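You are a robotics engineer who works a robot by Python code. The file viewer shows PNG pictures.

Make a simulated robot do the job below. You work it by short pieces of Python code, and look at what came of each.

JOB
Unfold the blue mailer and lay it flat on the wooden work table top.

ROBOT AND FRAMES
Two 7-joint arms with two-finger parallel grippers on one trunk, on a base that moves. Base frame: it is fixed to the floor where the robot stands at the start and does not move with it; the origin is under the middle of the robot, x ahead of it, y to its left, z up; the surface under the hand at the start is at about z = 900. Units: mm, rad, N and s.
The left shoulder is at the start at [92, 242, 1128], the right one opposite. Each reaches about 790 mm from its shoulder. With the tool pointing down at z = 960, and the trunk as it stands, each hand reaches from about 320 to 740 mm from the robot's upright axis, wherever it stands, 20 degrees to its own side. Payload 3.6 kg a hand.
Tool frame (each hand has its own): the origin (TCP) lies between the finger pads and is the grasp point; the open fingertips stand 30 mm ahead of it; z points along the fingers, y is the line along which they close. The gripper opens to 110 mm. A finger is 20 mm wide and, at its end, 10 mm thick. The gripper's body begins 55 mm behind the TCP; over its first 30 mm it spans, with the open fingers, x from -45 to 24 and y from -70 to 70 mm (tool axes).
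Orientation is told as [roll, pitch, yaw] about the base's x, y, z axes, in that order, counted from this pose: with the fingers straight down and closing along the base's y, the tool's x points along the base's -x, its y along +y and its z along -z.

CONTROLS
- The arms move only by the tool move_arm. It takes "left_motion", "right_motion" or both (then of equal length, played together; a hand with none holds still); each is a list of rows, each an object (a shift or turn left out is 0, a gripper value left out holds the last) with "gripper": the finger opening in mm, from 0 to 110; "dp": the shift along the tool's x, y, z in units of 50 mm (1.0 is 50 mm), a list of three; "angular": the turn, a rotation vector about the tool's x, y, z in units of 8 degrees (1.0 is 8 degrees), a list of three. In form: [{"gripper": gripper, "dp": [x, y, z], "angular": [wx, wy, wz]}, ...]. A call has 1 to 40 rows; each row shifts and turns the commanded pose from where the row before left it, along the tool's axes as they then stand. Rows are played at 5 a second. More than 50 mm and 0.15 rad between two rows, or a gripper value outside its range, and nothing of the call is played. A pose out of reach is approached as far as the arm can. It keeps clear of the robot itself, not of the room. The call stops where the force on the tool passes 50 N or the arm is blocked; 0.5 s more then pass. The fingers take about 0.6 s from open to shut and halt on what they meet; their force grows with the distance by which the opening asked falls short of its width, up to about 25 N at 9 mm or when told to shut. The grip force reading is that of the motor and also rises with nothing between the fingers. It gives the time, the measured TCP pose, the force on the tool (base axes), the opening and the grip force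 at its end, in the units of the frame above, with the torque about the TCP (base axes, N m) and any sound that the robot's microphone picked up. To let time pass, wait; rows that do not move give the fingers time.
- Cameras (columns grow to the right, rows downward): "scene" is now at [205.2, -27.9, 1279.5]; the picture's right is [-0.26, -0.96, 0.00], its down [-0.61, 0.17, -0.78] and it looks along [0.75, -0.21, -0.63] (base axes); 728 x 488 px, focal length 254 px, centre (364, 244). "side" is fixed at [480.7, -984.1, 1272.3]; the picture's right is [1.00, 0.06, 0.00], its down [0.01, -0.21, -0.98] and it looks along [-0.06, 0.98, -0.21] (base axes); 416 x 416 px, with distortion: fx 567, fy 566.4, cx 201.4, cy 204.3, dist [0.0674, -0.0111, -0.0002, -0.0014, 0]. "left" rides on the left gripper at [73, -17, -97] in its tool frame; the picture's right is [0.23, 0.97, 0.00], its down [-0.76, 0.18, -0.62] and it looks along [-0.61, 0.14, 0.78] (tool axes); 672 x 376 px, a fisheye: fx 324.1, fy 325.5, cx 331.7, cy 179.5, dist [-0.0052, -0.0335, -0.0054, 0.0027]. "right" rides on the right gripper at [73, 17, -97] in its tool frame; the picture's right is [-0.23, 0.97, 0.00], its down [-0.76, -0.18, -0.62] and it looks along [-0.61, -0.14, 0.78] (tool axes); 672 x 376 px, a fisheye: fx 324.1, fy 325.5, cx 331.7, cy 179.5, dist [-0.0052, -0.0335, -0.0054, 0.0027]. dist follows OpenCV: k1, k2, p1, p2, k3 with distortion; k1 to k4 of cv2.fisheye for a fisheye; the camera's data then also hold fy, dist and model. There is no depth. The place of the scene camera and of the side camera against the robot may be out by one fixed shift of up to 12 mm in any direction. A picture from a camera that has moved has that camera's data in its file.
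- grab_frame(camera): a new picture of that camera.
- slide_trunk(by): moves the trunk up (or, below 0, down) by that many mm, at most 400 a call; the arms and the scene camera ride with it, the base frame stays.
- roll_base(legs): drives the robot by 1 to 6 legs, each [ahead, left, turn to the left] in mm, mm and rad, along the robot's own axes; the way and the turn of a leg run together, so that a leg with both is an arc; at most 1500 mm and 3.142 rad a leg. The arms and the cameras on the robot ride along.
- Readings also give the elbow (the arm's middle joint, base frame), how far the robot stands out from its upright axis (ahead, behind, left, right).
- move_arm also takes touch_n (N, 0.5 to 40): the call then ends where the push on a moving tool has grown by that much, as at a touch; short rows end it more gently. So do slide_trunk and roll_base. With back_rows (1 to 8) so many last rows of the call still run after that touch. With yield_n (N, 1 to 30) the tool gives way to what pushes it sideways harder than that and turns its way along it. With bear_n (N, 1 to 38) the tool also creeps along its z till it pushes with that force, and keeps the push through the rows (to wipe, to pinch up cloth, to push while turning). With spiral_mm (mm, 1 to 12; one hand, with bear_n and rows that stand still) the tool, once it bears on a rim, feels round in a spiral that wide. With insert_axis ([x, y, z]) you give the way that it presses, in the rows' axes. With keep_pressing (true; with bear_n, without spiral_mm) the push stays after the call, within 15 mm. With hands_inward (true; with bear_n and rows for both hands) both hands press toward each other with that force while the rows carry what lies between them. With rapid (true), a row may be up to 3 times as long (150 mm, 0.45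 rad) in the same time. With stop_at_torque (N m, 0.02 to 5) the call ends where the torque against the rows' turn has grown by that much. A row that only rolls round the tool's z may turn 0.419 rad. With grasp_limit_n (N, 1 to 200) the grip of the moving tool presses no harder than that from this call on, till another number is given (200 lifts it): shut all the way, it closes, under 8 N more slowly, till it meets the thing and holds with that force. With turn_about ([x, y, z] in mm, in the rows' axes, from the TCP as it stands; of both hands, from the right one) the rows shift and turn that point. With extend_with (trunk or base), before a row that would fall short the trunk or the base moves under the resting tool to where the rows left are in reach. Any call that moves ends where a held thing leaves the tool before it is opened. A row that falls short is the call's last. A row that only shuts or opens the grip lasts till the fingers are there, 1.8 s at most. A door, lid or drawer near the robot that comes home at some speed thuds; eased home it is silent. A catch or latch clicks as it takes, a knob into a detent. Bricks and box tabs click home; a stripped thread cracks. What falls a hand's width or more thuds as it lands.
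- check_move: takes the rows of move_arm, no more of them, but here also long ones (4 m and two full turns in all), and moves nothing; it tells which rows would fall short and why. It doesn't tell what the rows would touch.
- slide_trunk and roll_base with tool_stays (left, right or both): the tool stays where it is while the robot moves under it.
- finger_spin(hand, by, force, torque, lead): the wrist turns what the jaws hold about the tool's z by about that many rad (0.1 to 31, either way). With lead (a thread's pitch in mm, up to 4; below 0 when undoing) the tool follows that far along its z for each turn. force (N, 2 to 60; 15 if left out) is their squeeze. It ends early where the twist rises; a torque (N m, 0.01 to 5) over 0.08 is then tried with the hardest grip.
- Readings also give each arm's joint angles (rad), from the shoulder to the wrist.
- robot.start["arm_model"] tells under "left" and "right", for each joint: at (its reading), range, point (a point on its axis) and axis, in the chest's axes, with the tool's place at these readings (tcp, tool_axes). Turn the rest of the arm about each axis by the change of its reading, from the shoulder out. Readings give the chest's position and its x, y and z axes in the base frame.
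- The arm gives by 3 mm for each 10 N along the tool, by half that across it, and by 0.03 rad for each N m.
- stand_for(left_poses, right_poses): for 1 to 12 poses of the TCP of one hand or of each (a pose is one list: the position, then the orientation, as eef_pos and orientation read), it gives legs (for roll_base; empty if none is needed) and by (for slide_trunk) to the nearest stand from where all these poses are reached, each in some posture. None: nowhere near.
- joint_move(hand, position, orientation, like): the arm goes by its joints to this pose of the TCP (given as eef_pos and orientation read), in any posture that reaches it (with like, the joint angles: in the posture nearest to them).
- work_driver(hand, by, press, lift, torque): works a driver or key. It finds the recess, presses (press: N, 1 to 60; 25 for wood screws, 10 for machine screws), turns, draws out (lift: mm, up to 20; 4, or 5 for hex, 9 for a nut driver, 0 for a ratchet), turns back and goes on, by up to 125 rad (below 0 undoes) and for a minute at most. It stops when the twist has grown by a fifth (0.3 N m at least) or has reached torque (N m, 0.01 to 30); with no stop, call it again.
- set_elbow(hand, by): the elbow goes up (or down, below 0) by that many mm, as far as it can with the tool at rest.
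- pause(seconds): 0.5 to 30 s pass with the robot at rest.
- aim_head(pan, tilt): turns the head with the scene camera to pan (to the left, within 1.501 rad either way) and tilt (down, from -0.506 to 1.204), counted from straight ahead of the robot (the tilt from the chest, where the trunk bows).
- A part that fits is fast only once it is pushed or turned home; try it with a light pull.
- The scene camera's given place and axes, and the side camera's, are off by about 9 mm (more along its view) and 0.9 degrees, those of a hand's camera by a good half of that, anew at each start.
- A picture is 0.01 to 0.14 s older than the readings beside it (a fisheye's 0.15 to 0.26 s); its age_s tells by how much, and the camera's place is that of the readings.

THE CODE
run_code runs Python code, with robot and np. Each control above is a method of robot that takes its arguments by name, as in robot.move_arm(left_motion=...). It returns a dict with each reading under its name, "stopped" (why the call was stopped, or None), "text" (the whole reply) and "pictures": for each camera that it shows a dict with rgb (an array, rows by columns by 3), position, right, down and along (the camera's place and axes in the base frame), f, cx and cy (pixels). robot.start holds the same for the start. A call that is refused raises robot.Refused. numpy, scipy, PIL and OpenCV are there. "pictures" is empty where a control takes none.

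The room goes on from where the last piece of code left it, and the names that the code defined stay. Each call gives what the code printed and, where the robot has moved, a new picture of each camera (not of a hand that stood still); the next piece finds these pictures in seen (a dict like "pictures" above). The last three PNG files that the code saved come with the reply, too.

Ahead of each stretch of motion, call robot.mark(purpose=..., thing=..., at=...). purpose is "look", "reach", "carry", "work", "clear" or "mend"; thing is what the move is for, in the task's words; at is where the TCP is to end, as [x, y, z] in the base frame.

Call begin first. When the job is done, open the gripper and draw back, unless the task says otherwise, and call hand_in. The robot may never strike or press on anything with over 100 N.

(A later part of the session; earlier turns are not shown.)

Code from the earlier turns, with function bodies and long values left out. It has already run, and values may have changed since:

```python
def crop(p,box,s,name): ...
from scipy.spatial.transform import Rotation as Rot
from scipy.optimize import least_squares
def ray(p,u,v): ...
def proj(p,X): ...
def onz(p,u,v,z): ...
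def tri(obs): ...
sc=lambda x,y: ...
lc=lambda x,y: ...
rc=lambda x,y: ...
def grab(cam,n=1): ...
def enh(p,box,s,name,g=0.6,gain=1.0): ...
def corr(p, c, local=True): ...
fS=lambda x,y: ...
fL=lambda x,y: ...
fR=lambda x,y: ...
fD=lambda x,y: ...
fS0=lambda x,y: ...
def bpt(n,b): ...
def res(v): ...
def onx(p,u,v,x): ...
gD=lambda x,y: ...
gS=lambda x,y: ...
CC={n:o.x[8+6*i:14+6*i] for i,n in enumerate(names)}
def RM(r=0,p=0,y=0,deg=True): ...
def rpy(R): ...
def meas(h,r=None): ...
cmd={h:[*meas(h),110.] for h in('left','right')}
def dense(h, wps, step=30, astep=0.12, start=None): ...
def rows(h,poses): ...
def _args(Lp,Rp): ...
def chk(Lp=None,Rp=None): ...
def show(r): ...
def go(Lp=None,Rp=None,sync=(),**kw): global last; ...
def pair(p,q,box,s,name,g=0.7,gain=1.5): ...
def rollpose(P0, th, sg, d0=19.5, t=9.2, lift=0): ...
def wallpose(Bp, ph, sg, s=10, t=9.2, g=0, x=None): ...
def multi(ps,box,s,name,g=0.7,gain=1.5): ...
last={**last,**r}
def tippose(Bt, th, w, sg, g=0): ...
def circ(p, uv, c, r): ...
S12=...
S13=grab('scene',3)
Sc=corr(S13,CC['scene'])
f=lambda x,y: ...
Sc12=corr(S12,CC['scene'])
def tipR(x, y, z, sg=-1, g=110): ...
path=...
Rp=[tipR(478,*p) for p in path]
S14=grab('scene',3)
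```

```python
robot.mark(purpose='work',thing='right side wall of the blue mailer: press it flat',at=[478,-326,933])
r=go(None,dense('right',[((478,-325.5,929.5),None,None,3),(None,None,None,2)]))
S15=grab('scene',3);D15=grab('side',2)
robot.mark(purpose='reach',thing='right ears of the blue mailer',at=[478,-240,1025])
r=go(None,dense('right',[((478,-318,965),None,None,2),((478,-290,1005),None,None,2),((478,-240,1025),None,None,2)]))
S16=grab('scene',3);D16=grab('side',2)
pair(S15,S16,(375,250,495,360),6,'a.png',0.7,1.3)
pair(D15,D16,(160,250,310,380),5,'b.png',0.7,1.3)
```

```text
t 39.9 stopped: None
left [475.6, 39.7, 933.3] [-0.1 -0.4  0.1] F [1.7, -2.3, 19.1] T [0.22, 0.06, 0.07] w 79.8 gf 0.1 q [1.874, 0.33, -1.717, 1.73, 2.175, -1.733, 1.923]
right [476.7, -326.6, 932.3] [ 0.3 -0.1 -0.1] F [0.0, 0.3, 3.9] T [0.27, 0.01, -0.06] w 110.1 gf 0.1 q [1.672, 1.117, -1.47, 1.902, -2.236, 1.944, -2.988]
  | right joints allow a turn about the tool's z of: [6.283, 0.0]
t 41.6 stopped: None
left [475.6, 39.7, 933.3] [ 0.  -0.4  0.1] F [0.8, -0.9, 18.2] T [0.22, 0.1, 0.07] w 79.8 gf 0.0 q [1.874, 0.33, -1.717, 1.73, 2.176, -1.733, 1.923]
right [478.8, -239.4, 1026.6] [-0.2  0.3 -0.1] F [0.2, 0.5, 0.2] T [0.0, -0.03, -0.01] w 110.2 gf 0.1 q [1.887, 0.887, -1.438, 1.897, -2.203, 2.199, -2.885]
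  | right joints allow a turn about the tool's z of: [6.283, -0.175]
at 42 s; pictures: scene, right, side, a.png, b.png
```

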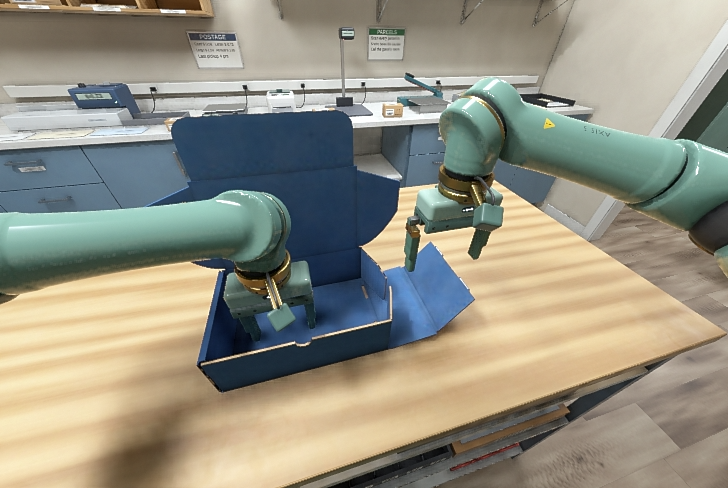

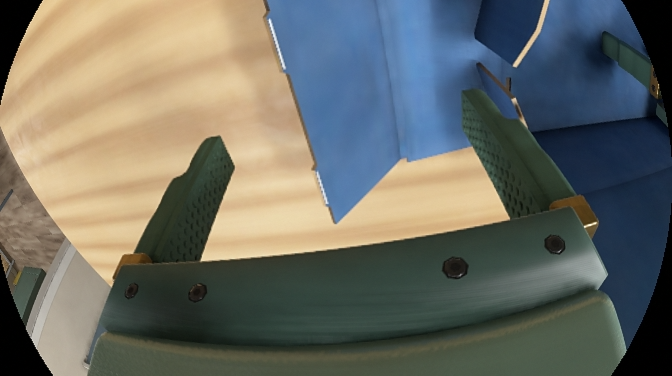

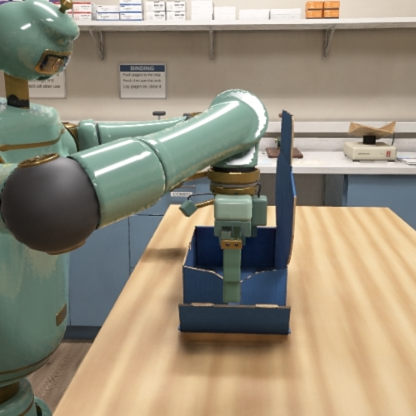

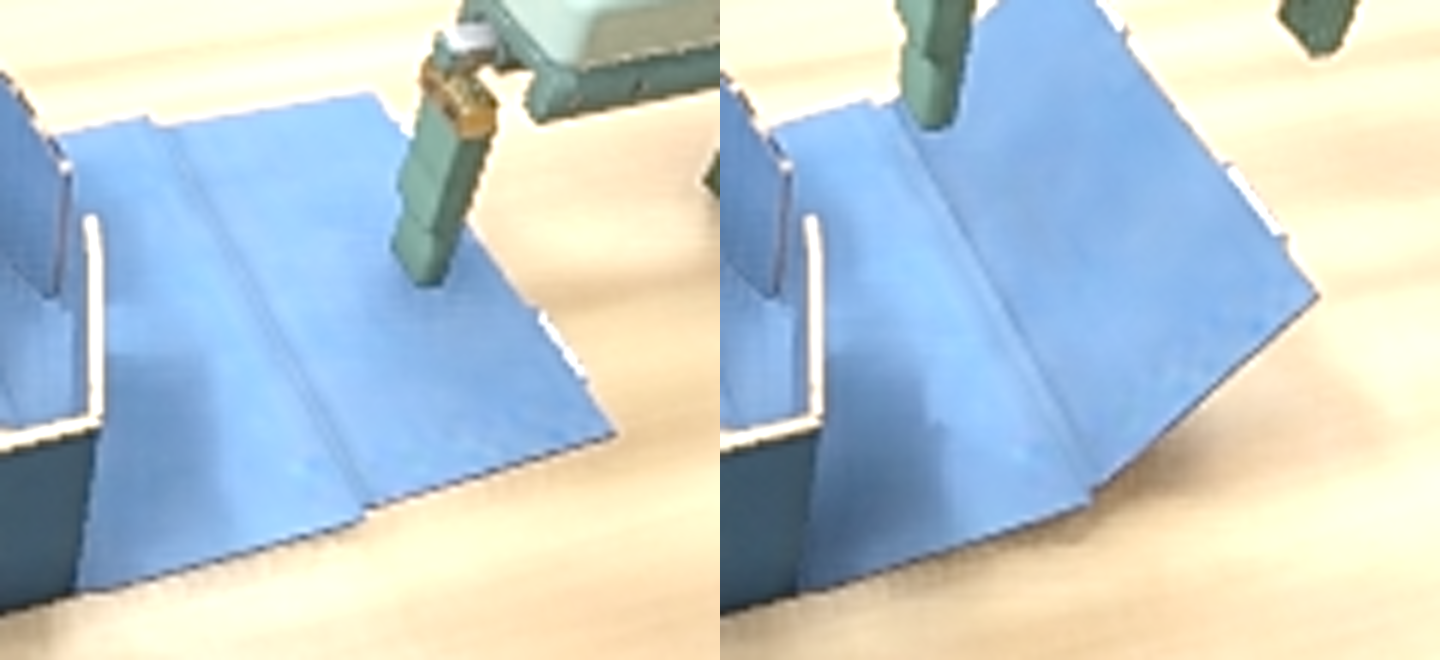

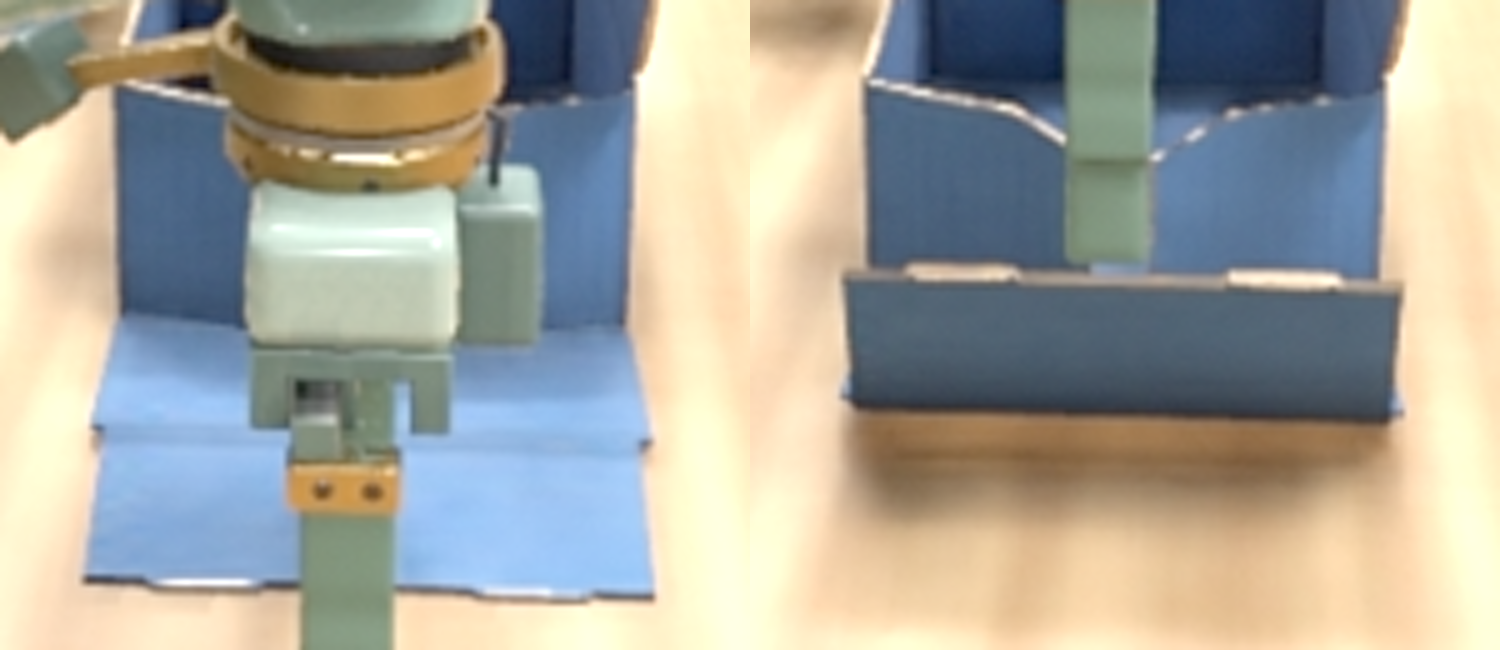

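```python
Dc=corr(D16,CC['side']); fd=lambda x,y:(160+(x-750)/5-.5,250+y/5-.5)
Sc=corr(S16,CC['scene']); fs=lambda x,y:(375+(x-720)/6-.5,250+y/6-.5)
print('edge',tri([(Sc,*fs(1320,296)),(Dc,*fd(845,275))]),onx(Sc,*fs(1320,296),402))
print('H1',tri([(Sc,*fs(1088,505)),(Dc,*fd(841,400))]),onx(Sc,*fs(1088,505),399),'H2',onx(Sc,*fs(1105,485),402))
Sc=corr(S15,CC['scene']); fs0=lambda x,y:(375+x/6-.5,250+y/6-.5)
print('flat edge',onz(Sc,*fs0(617,433),903),'H1',onz(Sc,*fs0(362,519),903),'H2',onz(Sc,*fs0(372,508),903),'far',onz(Sc,*fs0(375,93),903),onz(Sc,*fs0(148,117),903))
Rc=corr(seen['right'],CC['right']); Sc=corr(S16,CC['scene'])
print('front ear end',tri([(Sc,*fs(812,215)),(Rc,516,66)]),'back ear end',tri([(Sc,*fs(785,165)),(Rc,513,99)]))
robot.mark(purpose='work',thing='double crease of the right side wall of the blue mailer: press it flat',at=[480,-228,932])
r=go(None,dense('right',[((480,-229,1000),None,35,3),((480,-227,940),None,35,4)]))
r=go(None,dense('right',[(None,None,None,25)]),bear_n=25,sync=('right',))
r=go(None,dense('right',[((480,-227,1000),None,None,3)]))
S17=grab('scene',3);D17=grab('side',2)
pair(S16,S17,(375,235,495,360),6,'a.png',0.7,1.3)
pair(D16,D17,(160,250,310,380),5,'b.png',0.7,1.3)
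```

```text
edge (array([ 405.1, -261.8,  974. ]), [0.7, 0.7]) [ 402.  -258.9  977.7]
H1 (array([ 397.6, -203.4,  911. ]), [0.4, 0.4]) [ 399.  -205.1  907.5] H2 [ 402.  -211.4  910.2]
flat edge [ 403.3 -289.6  903. ] H1 [ 397.7 -203.5  903. ] H2 [ 400.1 -207.8  903. ] far [ 553.1 -289.9  903. ] [ 563.  -204.2  903. ]
front ear end (array([ 469.1, -142.9,  971.7]), [1.4, 1.4]) back ear end (array([ 490.3, -142.8,  969.7]), [0.9, 0.9])
t 43.3 stopped: None
left [475.6, 39.7, 933.3] [-0.1 -0.4  0.1] F [1.6, -0.8, 19.5] T [0.24, 0.1, 0.02] w 79.8 gf 0.1 q [1.874, 0.33, -1.717, 1.73, 2.176, -1.733, 1.923]
right [479.5, -227.5, 940.2] [-0.2  0.3  0. ] F [-0.1, -0.3, 0.7] T [-0.05, 0.02, 0.01] w 35.0 gf 0.3 q [1.688, 0.874, -1.464, 1.932, -2.267, 2.002, -2.747]
  | right joints allow a turn about the tool's z of: [6.109, -0.349]
t 48.5 stopped: None
left [475.3, 39.9, 933.3] [-0.1 -0.6  0.2] F [5.8, -3.9, 18.6] T [0.22, 0.01, 0.07] w 79.8 gf 0.0 q [1.873, 0.33, -1.717, 1.728, 2.169, -1.731, 1.923]
right [479.1, -227.4, 932.7] [ 0.   0.  -0.2] F [-3.8, -2.6, 24.4] T [-0.02, 0.07, 0.04] w 35.3 gf 0.6 q [1.669, 0.874, -1.468, 1.93, -2.272, 1.977, -2.738]
  | right joints allow a turn about the tool's z of: [6.109, -0.349]
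t 49.7 stopped: None
left [475.5, 39.9, 933.2] [-0.1 -0.3  0.2] F [1.3, -0.3, 20.5] T [0.23, 0.06, 0.07] w 79.8 gf 0.0 q [1.874, 0.33, -1.717, 1.731, 2.175, -1.733, 1.923]
right [480.5, -226.8, 989.2] [-0.2  0.2 -0.1] F [0.9, 0.7, 0.2] T [-0.03, -0.02, 0.04] w 35.0 gf 0.0 q [1.812, 0.864, -1.461, 1.915, -2.211, 2.096, -2.796]
  | right joints allow a turn about the tool's z of: [6.109, -0.175]
at 50 s; pictures: scene, right, side, a.png, b.png
```

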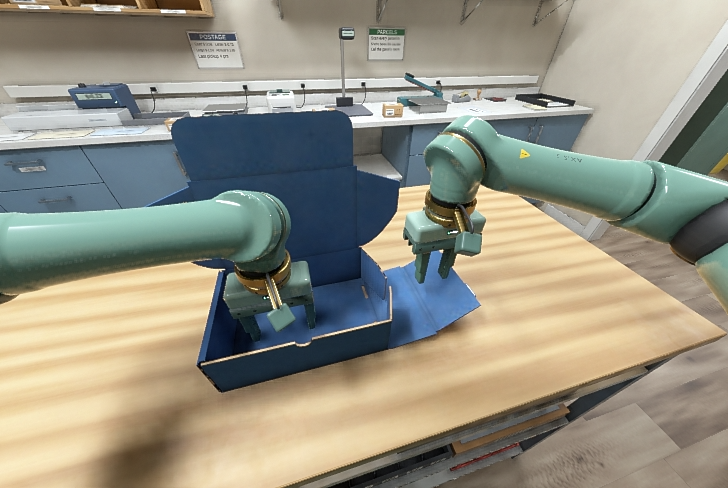

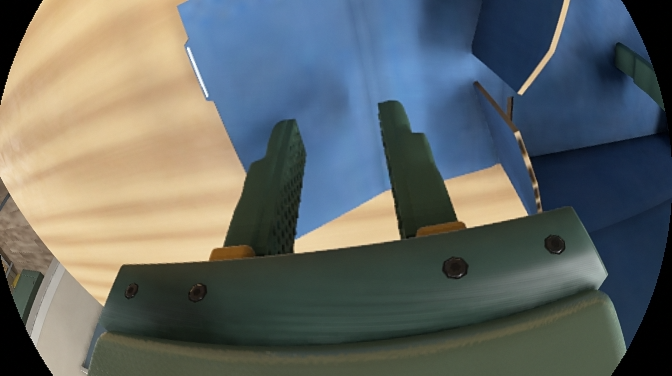

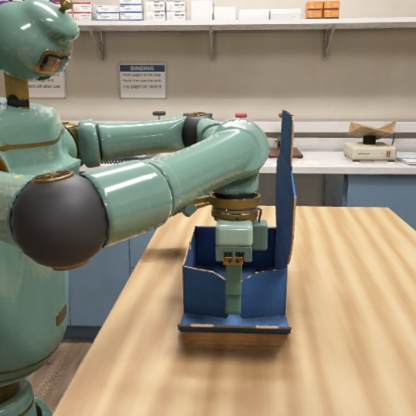

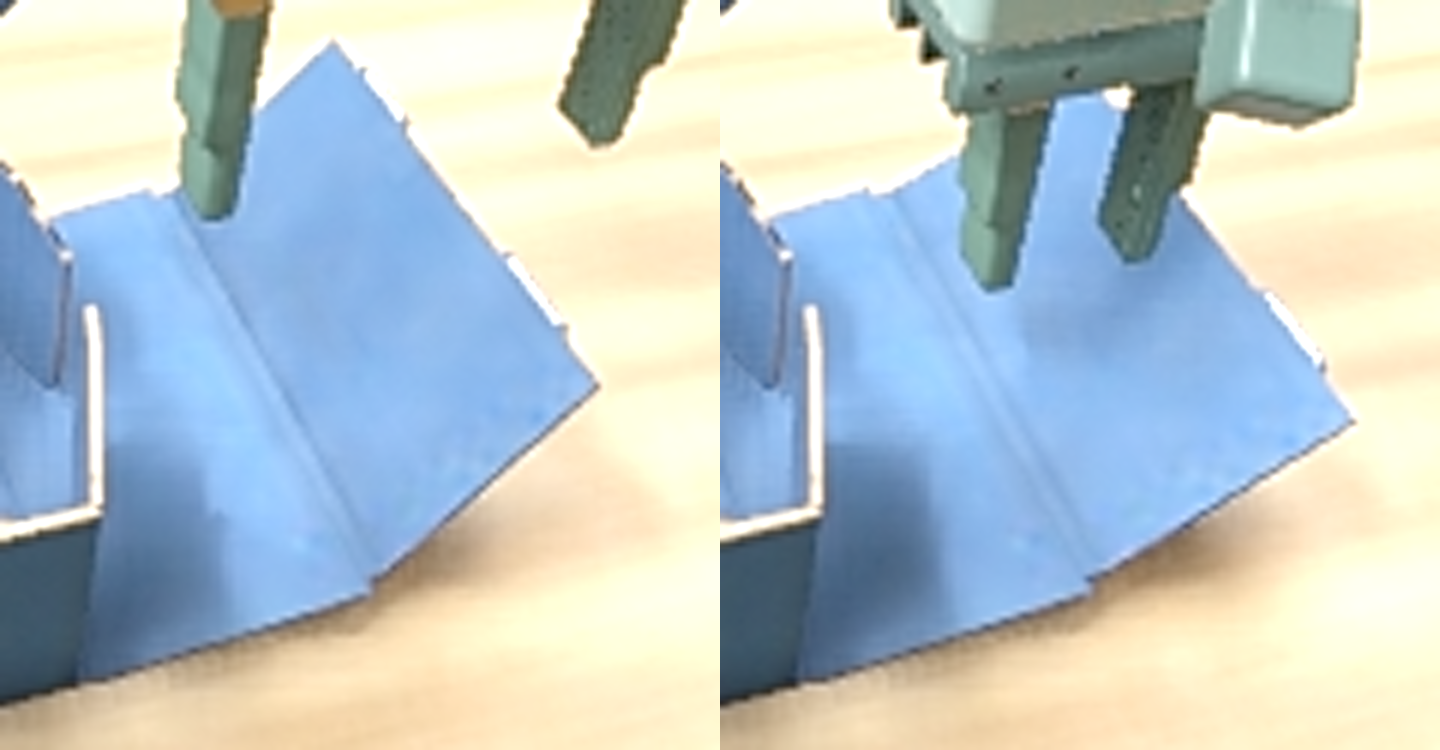

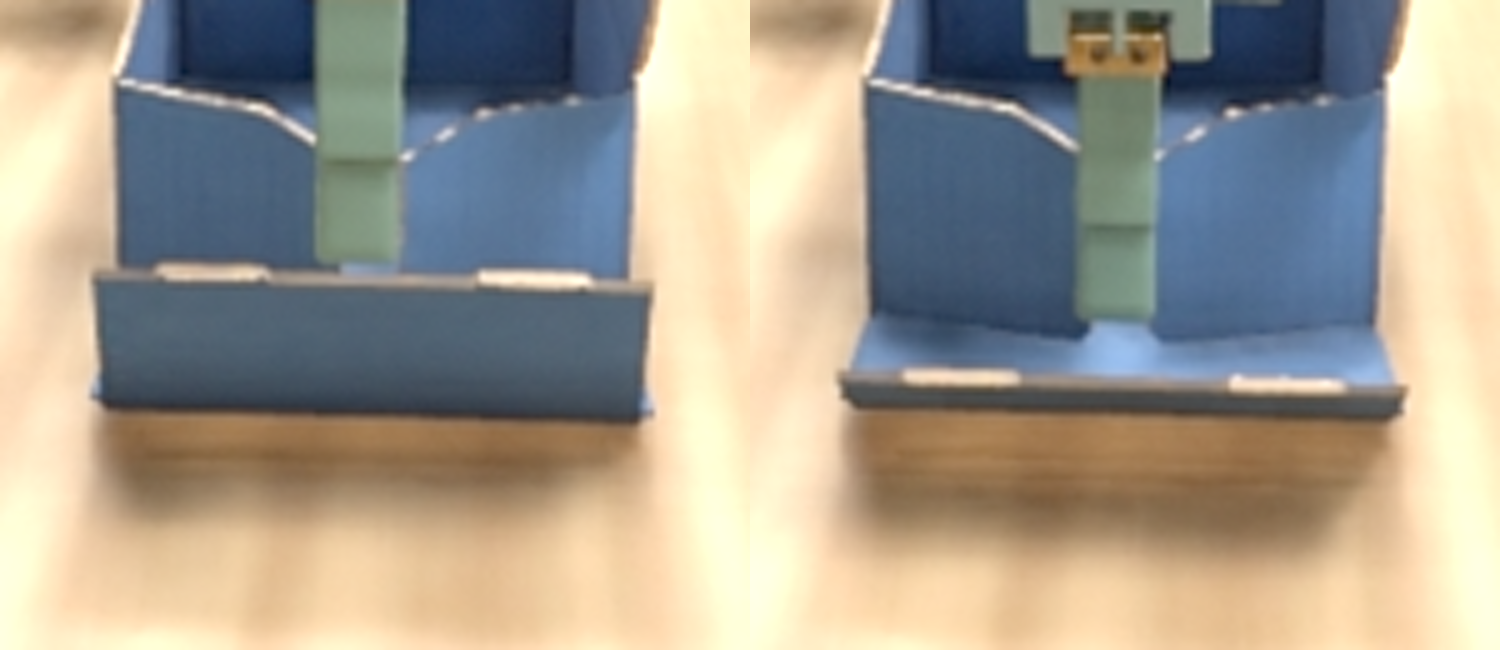

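```python
Dc=corr(D17,CC['side']); fd=lambda x,y:(160+(x-750)/5-.5,250+y/5-.5)
Sc=corr(S17,CC['scene']); fs=lambda x,y:(375+(x-720)/6-.5,235+y/6-.5)
print('edge',tri([(Sc,*fs(1356,421)),(Dc,*fd(841,376))]),onx(Sc,*fs(1356,421),403))
S17=grab('scene',6)
multi([S15,S16,S17],(420,315,452,345),15,'a.png',0.8,1.2)
Rr17=grab('right',4); enh(Rr17,(330,0,520,230),5,'b.png',1.0,1.4)
```

```text
edge (array([ 405.5, -279.8,  952.8]), [0.8, 0.8]) [ 403.  -277.7  955.6]
at 50 s; pictures: a.png, b.png
```

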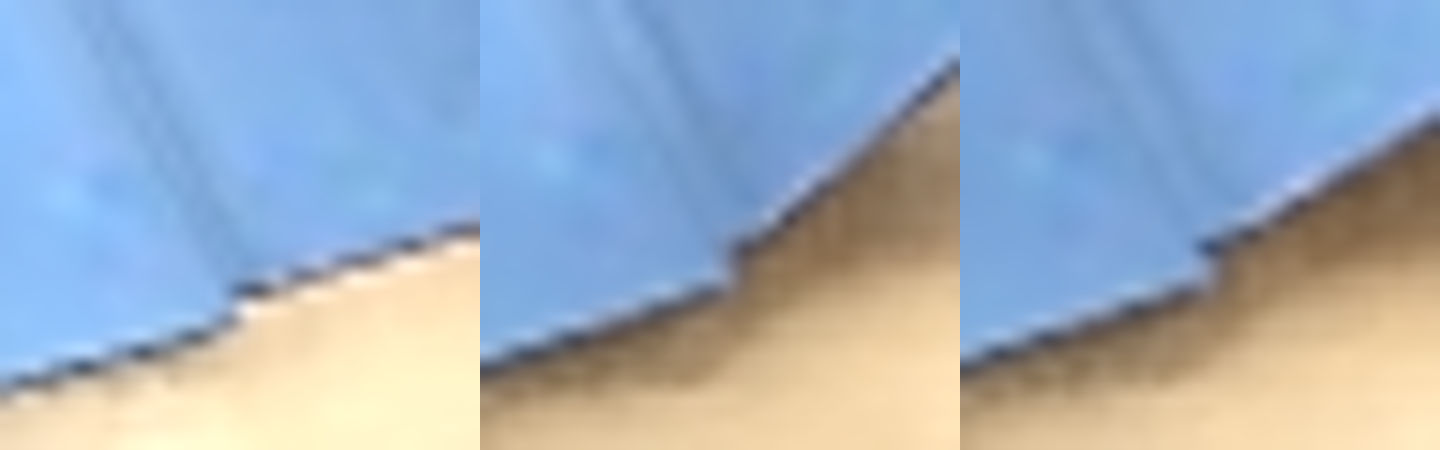

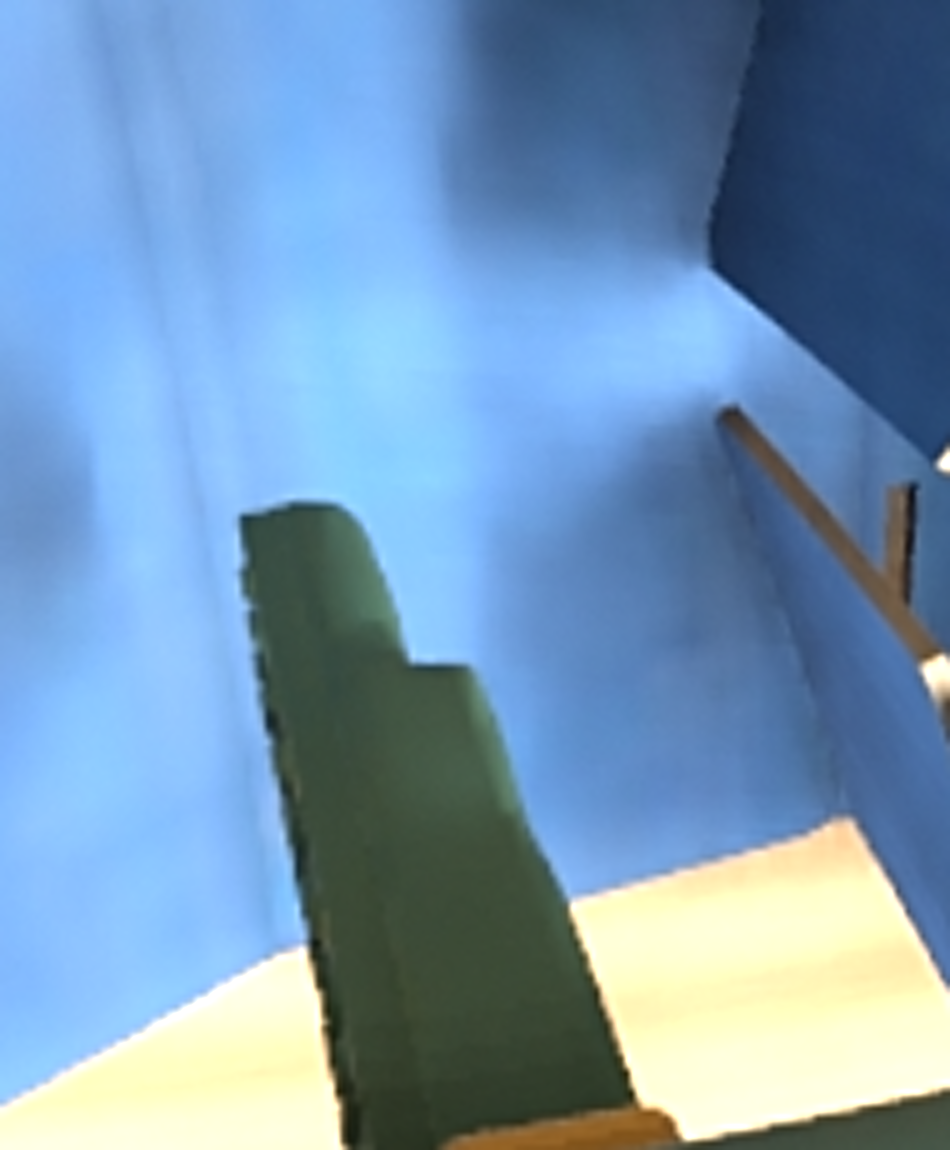

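```python
Rc=corr(Rr17,CC['right'])
for xy in [(123,200),(183,200),(215,620)]: print(onz(Rc,330+xy[0]/5-.5,xy[1]/5-.5,911))
off=meas('right')[0]-cmd['right'][0]; print(off); cmd['right']=[*meas('right'),35]
robot.mark(purpose='work',thing='double crease of the right side wall of the blue mailer: press it flat',at=[480,-208,932])
r=go(None,dense('right',[((480,-213,965),None,6,2),((480,-208,938),None,1,2)]))
c0=cmd['right'][0].copy()
r=go(None,dense('right',[(None,None,None,15)]),bear_n=35)
cmd['right'][0]=meas('right')[0]-[0,0,0.42*r['right_wrist_force'][2]]
r=go(None,dense('right',[((480,-200,975),None,None,2),((480,-180,1010),None,None,2)]))
S18=grab('scene',3);D18=grab('side',2)
pair(S17,S18,(375,235,495,360),6,'a.png',0.7,1.3)
pair(D17,D18,(160,250,310,380),5,'b.png',0.7,1.3)
```

```text
[ 453.5 -211.5  911. ]
[ 454.7 -205.2  911. ]
[ 506.6 -210.5  911. ]
[  0.5   0.2 -10.8]
t 50.8 stopped: None
left [475.5, 39.9, 933.2] [-0.1 -0.3  0.2] F [1.5, -1.3, 21.0] T [0.23, 0.1, 0.03] w 79.8 gf 0.1 q [1.874, 0.33, -1.717, 1.731, 2.175, -1.733, 1.923]
right [479.3, -207.3, 939.5] [-0.3  0.1 -0.1] F [0.2, 0.1, 0.1] T [-0.01, 0.01, 0.0] w 0.0 gf 19.4 q [1.698, 0.822, -1.482, 1.927, -2.26, 1.99, -2.695]
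  | right joints allow a turn about the tool's z of: [6.109, -0.349]
t 54.0 stopped: None
left [475.2, 40.2, 933.3] [ 0.  -0.9  0.2] F [4.9, -1.5, 18.8] T [0.18, -0.05, 0.07] w 79.8 gf 0.0 q [1.871, 0.33, -1.717, 1.728, 2.168, -1.731, 1.922]
right [478.6, -208.8, 932.3] [-0.3 -0.3 -0.2] F [-4.3, -6.0, 34.5] T [-0.18, 0.14, 0.01] w 0.0 gf 19.3 q [1.684, 0.822, -1.489, 1.923, -2.269, 1.97, -2.688]
  | right joints allow a turn about the tool's z of: [6.109, -0.349]
t 55.7 stopped: None
left [475.4, 40.1, 933.2] [-0.1 -0.5  0.2] F [-0.1, -1.8, 21.4] T [0.21, 0.1, 0.06] w 79.8 gf 0.1 q [1.874, 0.332, -1.717, 1.731, 2.175, -1.733, 1.923]
right [480.4, -179.6, 1010.1] [-0.2  0.2 -0.1] F [-1.0, 0.7, -0.6] T [0.02, 0.0, -0.01] w 0.0 gf 19.9 q [1.866, 0.731, -1.466, 1.88, -2.178, 2.121, -2.709]
  | right joints allow a turn about the tool's z of: [6.109, -0.349]
at 56 s; pictures: scene, right, side, a.png, b.png
```

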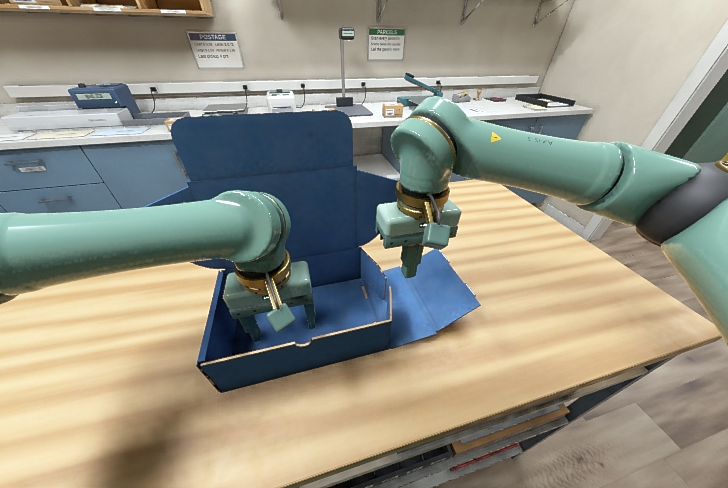

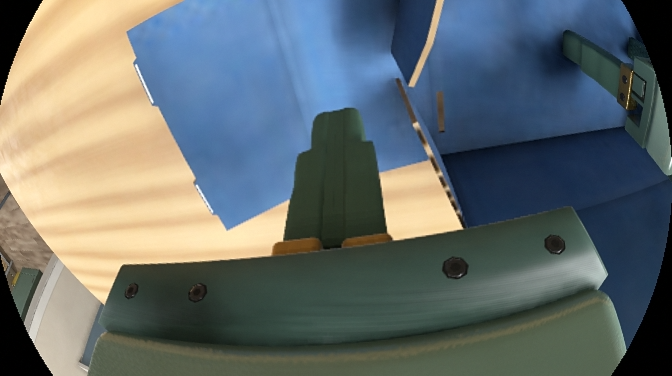

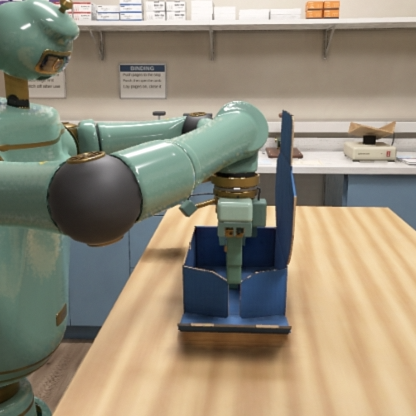

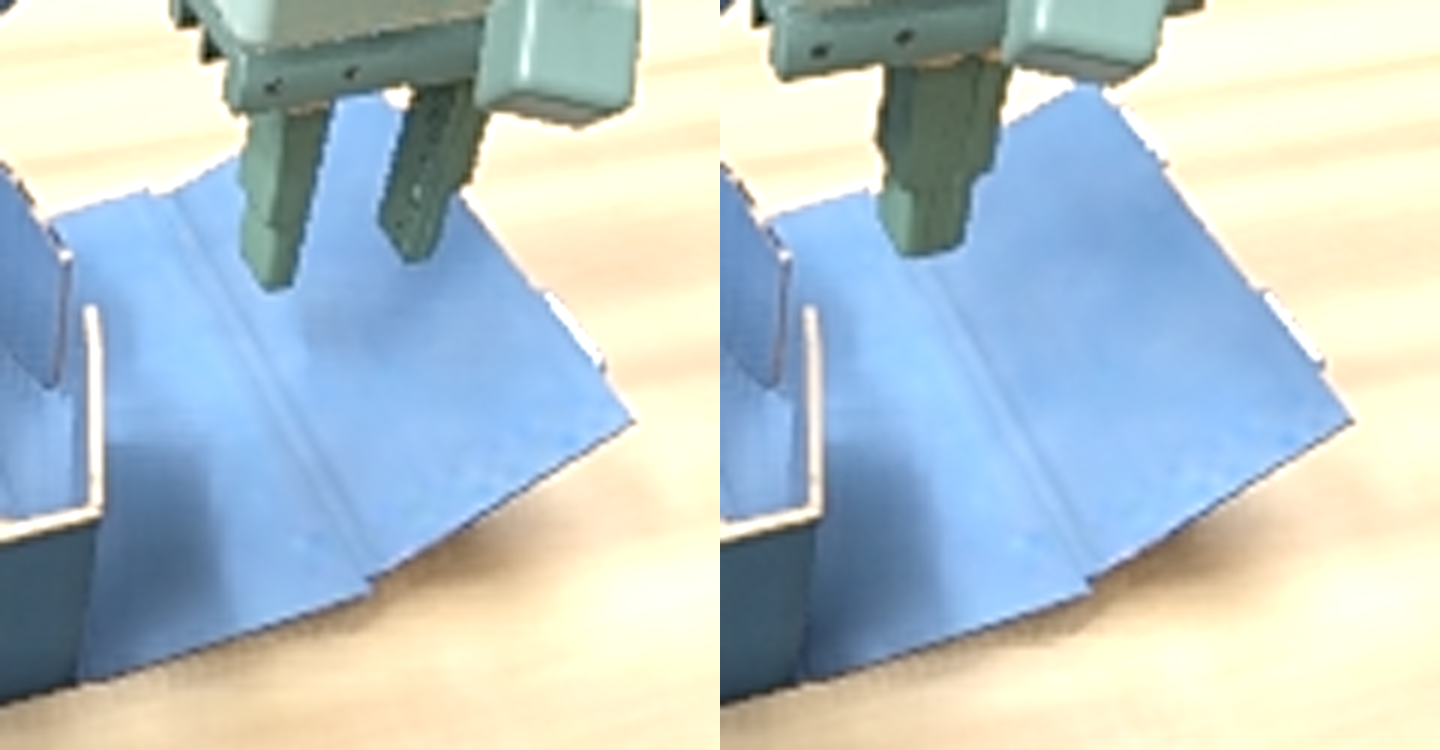

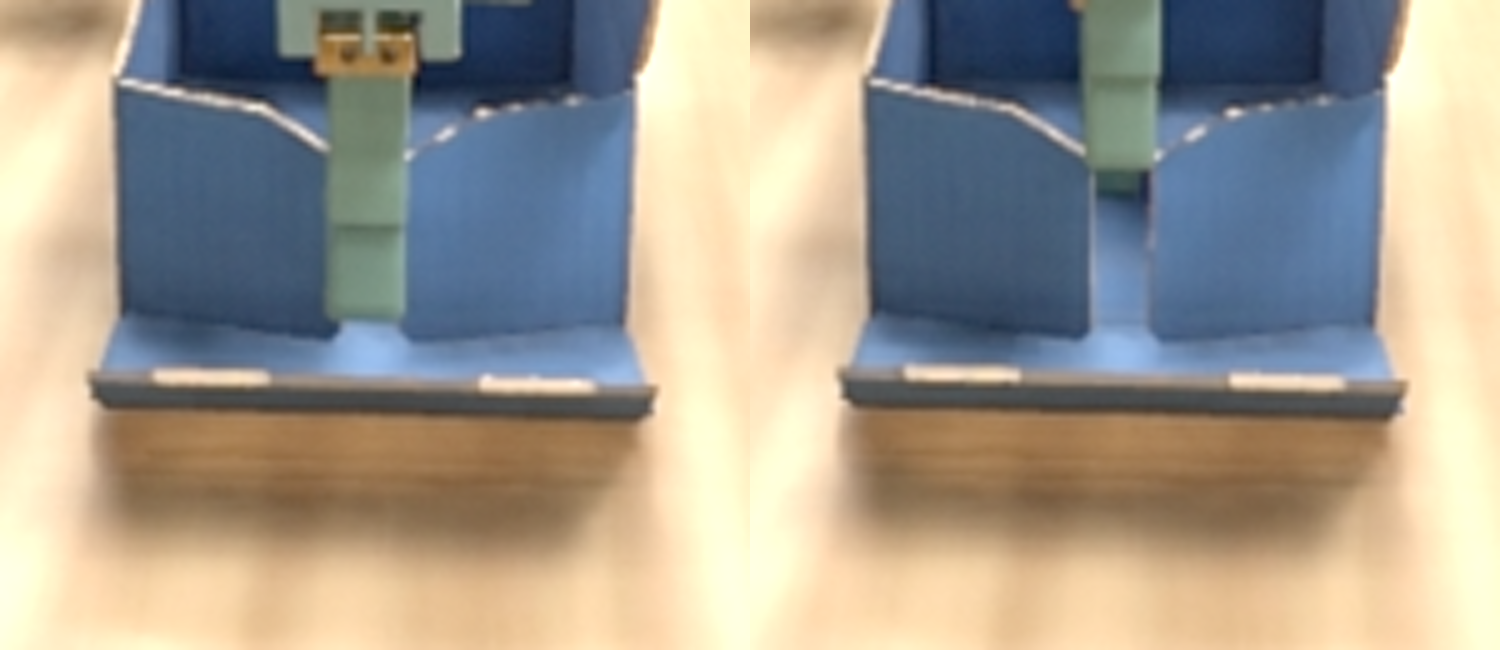

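```python
AM=robot.start['arm_model']
def fk(h,q,r=None):
    r=r or last; m=AM[h]; R=np.eye(3); t=np.zeros(3); pts=[]
    for i in range(7):
        p=np.array(m['point'][i]); a=np.array(m['axis'][i]); a=a/np.linalg.norm(a)
        pts.append(R@p+t)
        Ri=Rot.from_rotvec(a*(q[i]-m['at'][i])).as_matrix()
        t=t+R@(p-Ri@p); R=R@Ri
    C=np.array(r['chest axes']).T; c=np.array(r['chest position'])
    return C@(R@np.array(m['tcp'])+t)+c, C@R@np.array(m['tool_axes']).T, [C@p+c for p in pts]
p,R,pts=fk('right',last['right_joint angles']); print(p,np.degrees(rpy(R)),pts[3],last['right_elbow'])
def ik(h,P,Rt,q0,ez=None,w=1e-3):
    lo,hi=np.array(AM[h]['range']).T
    def f(q):
        p,R,pts=fk(h,q)
        e=list((p-P)/100)+list(Rot.from_matrix(R.T@Rt).as_rotvec())+list(w*(q-q0))
        if ez is not None: e.append((pts[3][2]-ez)/5000)
        return np.array(e)
    o=least_squares(f,np.clip(q0,lo+1e-3,hi-1e-3),bounds=(lo,hi))
    p,R,pts=fk(h,o.x)
    return o.x,np.linalg.norm(p-P),np.degrees(np.linalg.norm(Rot.from_matrix(R.T@Rt).as_rotvec())),pts[3]
def RL(lean,swing,sg=-1):
    # lean outward about base x, then swing about the tool's y (wrist toward the robot)
    return RM(-sg*lean)@Rot.from_rotvec([0,-np.radians(swing),0]).as_matrix()
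print(RL(0,30)[:,2])
q0=np.array(last['right_joint angles'])
for sw in (0,15,30,45,-15):
    for P in ([478,-280,953],[478,-228,1020]):
        q,e,ea,el=ik('right',np.array(P,float),RL(59,sw),q0,ez=1100)
        print(sw,P,np.round(q,2).tolist(),round(e,1),round(ea,1),el)
```

```text
[ 480.4 -178.8 1010.3] [-0.2  0.2 -0. ] [ 341.  -427.9 1157.1] [337.8, -429.2, 1154.8]
[ 0.5  0.  -0.9]
0 [478, -280, 953] [0.69, 1.12, -0.4, 1.83, -1.57, 1.51, -3.0] 5.4 11.5 [ 183.2 -516.8 1013. ]
0 [478, -228, 1020] [0.95, 1.03, -0.51, 1.83, -1.52, 1.62, -3.0] 0.6 1.1 [ 227.1 -501.4 1020.7]
15 [478, -280, 953] [0.44, 1.12, -0.18, 1.93, -1.55, 1.3, -3.0] 1.4 3.1 [ 152.4 -519.4  999.6]
15 [478, -228, 1020] [1.33, 1.34, -1.12, 2.03, -1.16, 0.96, -2.87] 0.0 0.0 [ 184.  -538.9 1100.1]
30 [478, -280, 953] [0.54, 1.47, -0.59, 2.08, -1.06, 0.56, -3.0] 0.0 0.0 [ 129.7 -549.9 1092.5]
30 [478, -228, 1020] [1.08, 1.43, -0.93, 2.22, -1.43, 0.62, -2.46] 0.0 0.0 [ 154.5 -546.6 1100.4]
45 [478, -280, 953] [-0.03, 1.51, -0.14, 2.24, -1.83, 0.15, -2.08] 0.0 0.0 [ 113.5 -552.4 1100.3]
45 [478, -228, 1020] [0.89, 1.46, -0.81, 2.39, -2.3, 0.45, -1.59] 0.0 0.0 [ 140.7 -549.2 1100.6]
-15 [478, -280, 953] [0.88, 1.1, -0.59, 1.73, -1.57, 1.68, -3.0] 10.1 20.6 [ 208.6 -511.5 1024. ]
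-15 [478, -228, 1020] [1.06, 0.97, -0.6, 1.73, -1.57, 1.83, -3.0] 5.4 10.3 [ 251.4 -488.3 1023.6]
at 56 s; pictures: none, as the robot has not moved
```

```python
def chainpose(O,al,el,r,sg,x=478,sw=25,g=0,L1=82.5):
    a,e=np.radians([al,el]); m=(a+e)/2
    q=L1*np.array([np.cos(a),np.sin(a)])+6.5*np.array([np.cos(m),np.sin(m)])+r*np.array([np.cos(e),np.sin(e)])
    return (np.array([x,O[0]+sg*q[0],O[1]+q[1]]),RL(90-el,sw,sg),g)
OR=(-122.5,901.5)
Rg=RL(54,25)
pre=chainpose(OR,6,32,124,-1,x=460)[0]; pin=chainpose(OR,6,33,77,-1)[0]; print(pre,pin)
cmd['right']=[*meas('right'),0]
Rp=dense('right',[((474,-235,1015),RL(18,8),12,3),((466,-290,1005),RL(38,18),24,3),((pre+[0,-2,4]),Rg,30,3),(pin,Rg,26,3)])
test=Rp+[chainpose(OR,al,36,77,-1) for al in np.linspace(6,76,8)]
t=robot.check_move(**_args(None,test))['text']; print(t)
for P in (Rp[8],Rp[-1],test[-1]):
    q,e,ea,el=ik('right',P[0],P[1],q0,ez=1100); print(np.round(q,2).tolist(),round(e,1),round(ea,1),el)
```

```text
[ 460.  -315.9  977.9] [ 478.  -275.3  954.2]
every row is in reach
[2.66, 1.64, -2.57, 2.07, -1.17, 0.85, -3.0] 0.9 2.2 [ 105.4 -553.6 1109.1]
[1.03, 1.46, -1.03, 2.06, -1.18, 0.7, -2.94] 0.0 0.0 [ 145.1 -548.4 1100.5]
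[1.31, 1.34, -1.04, 2.2, -1.54, 0.83, -2.42] 0.0 0.0 [ 183.2 -539.1 1100.1]
at 56 s; pictures: scene, side
```

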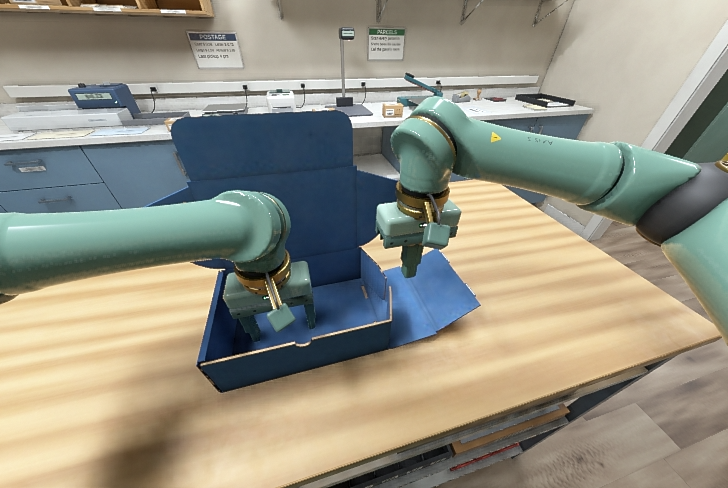

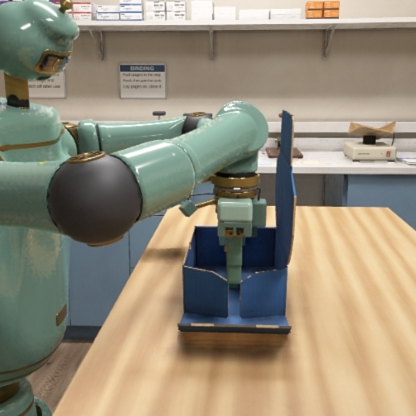

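```python
robot.mark(purpose='reach',thing='right inner wall of the blue mailer',at=pin.tolist())
r=go(None,Rp); print(last['right_elbow'])
```

```text
t 60.4 stopped: None
left [475.4, 40.1, 933.3] [-0.1 -0.3  0.1] F [-0.9, 3.0, 19.8] T [0.23, 0.06, 0.07] w 79.8 gf 0.2 q [1.873, 0.33, -1.719, 1.728, 2.178, -1.733, 1.922]
right [477.9, -276.5, 955.1] [ 56.8 -14.3 -20.4] F [-0.1, -0.1, 0.3] T [-0.01, 0.0, 0.02] w 25.6 gf 0.0 q [0.326, 1.129, -0.091, 2.049, -1.663, 1.134, -2.868]
  | right joints allow a turn about the tool's z of: [6.283, 0.0]
[137.6, -521.9, 995.9]
at 60 s; pictures: scene, right, side
```

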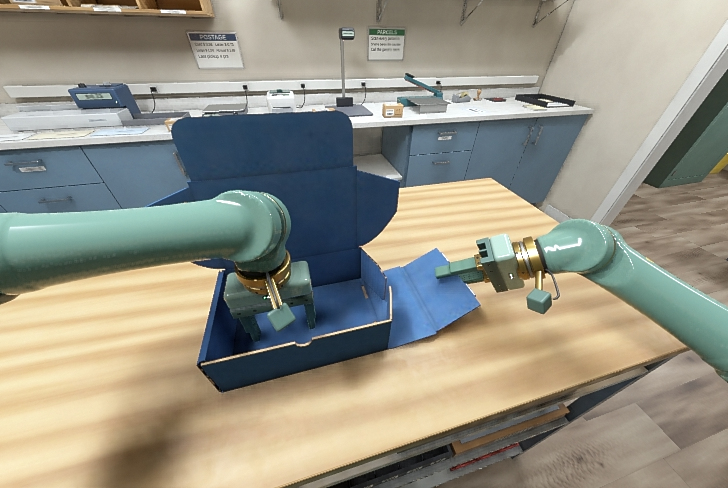

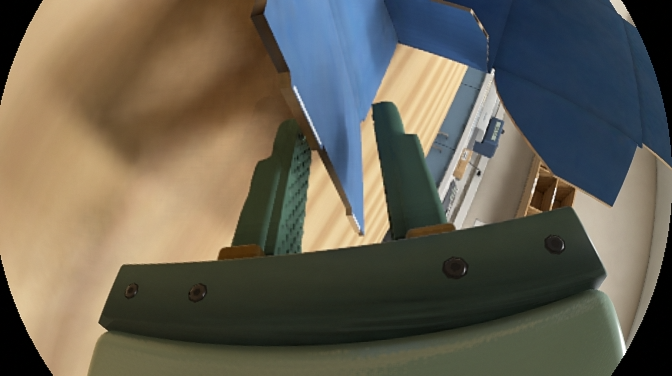

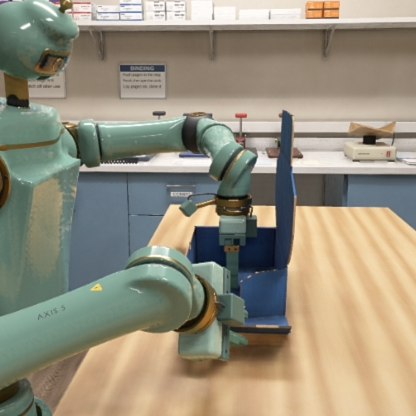

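```python
Rp=[chainpose(OR,6,36,77,-1)]*3+[chainpose(OR,al,36,r_,-1) for al,r_ in [(12,77.2),(19,77.4),(27,77.6),(36,78)]]
robot.mark(purpose='work',thing='double crease of the right side wall of the blue mailer: bend it back',at=chainpose(OR,76,36,80,-1)[0].tolist())
r=go(None,Rp,grasp_limit_n=5); print(last['right_elbow'])
S19=grab('scene',2); enh(S19,(340,200,500,370),6,'a.png',0.7,1.3)
```

```text
t 62.2 stopped: None
left [475.3, 40.1, 933.6] [-0.2 -0.2  0.2] F [-3.1, 4.8, 20.8] T [0.09, 0.16, 0.04] w 79.8 gf 0.0 q [1.876, 0.333, -1.716, 1.731, 2.18, -1.733, 1.922]
right [478.5, -258.6, 998.8] [ 55.9 -14.6 -20.5] F [1.9, -2.8, -5.8] T [-0.51, -0.01, 0.0] w 10.6 gf 12.9 q [0.485, 1.143, -0.133, 2.117, -1.728, 1.203, -2.714]
  | right joints allow a turn about the tool's z of: [6.283, -0.175]
[157.5, -522.7, 1011.5]
at 62 s; pictures: scene, right, side, a.png
```

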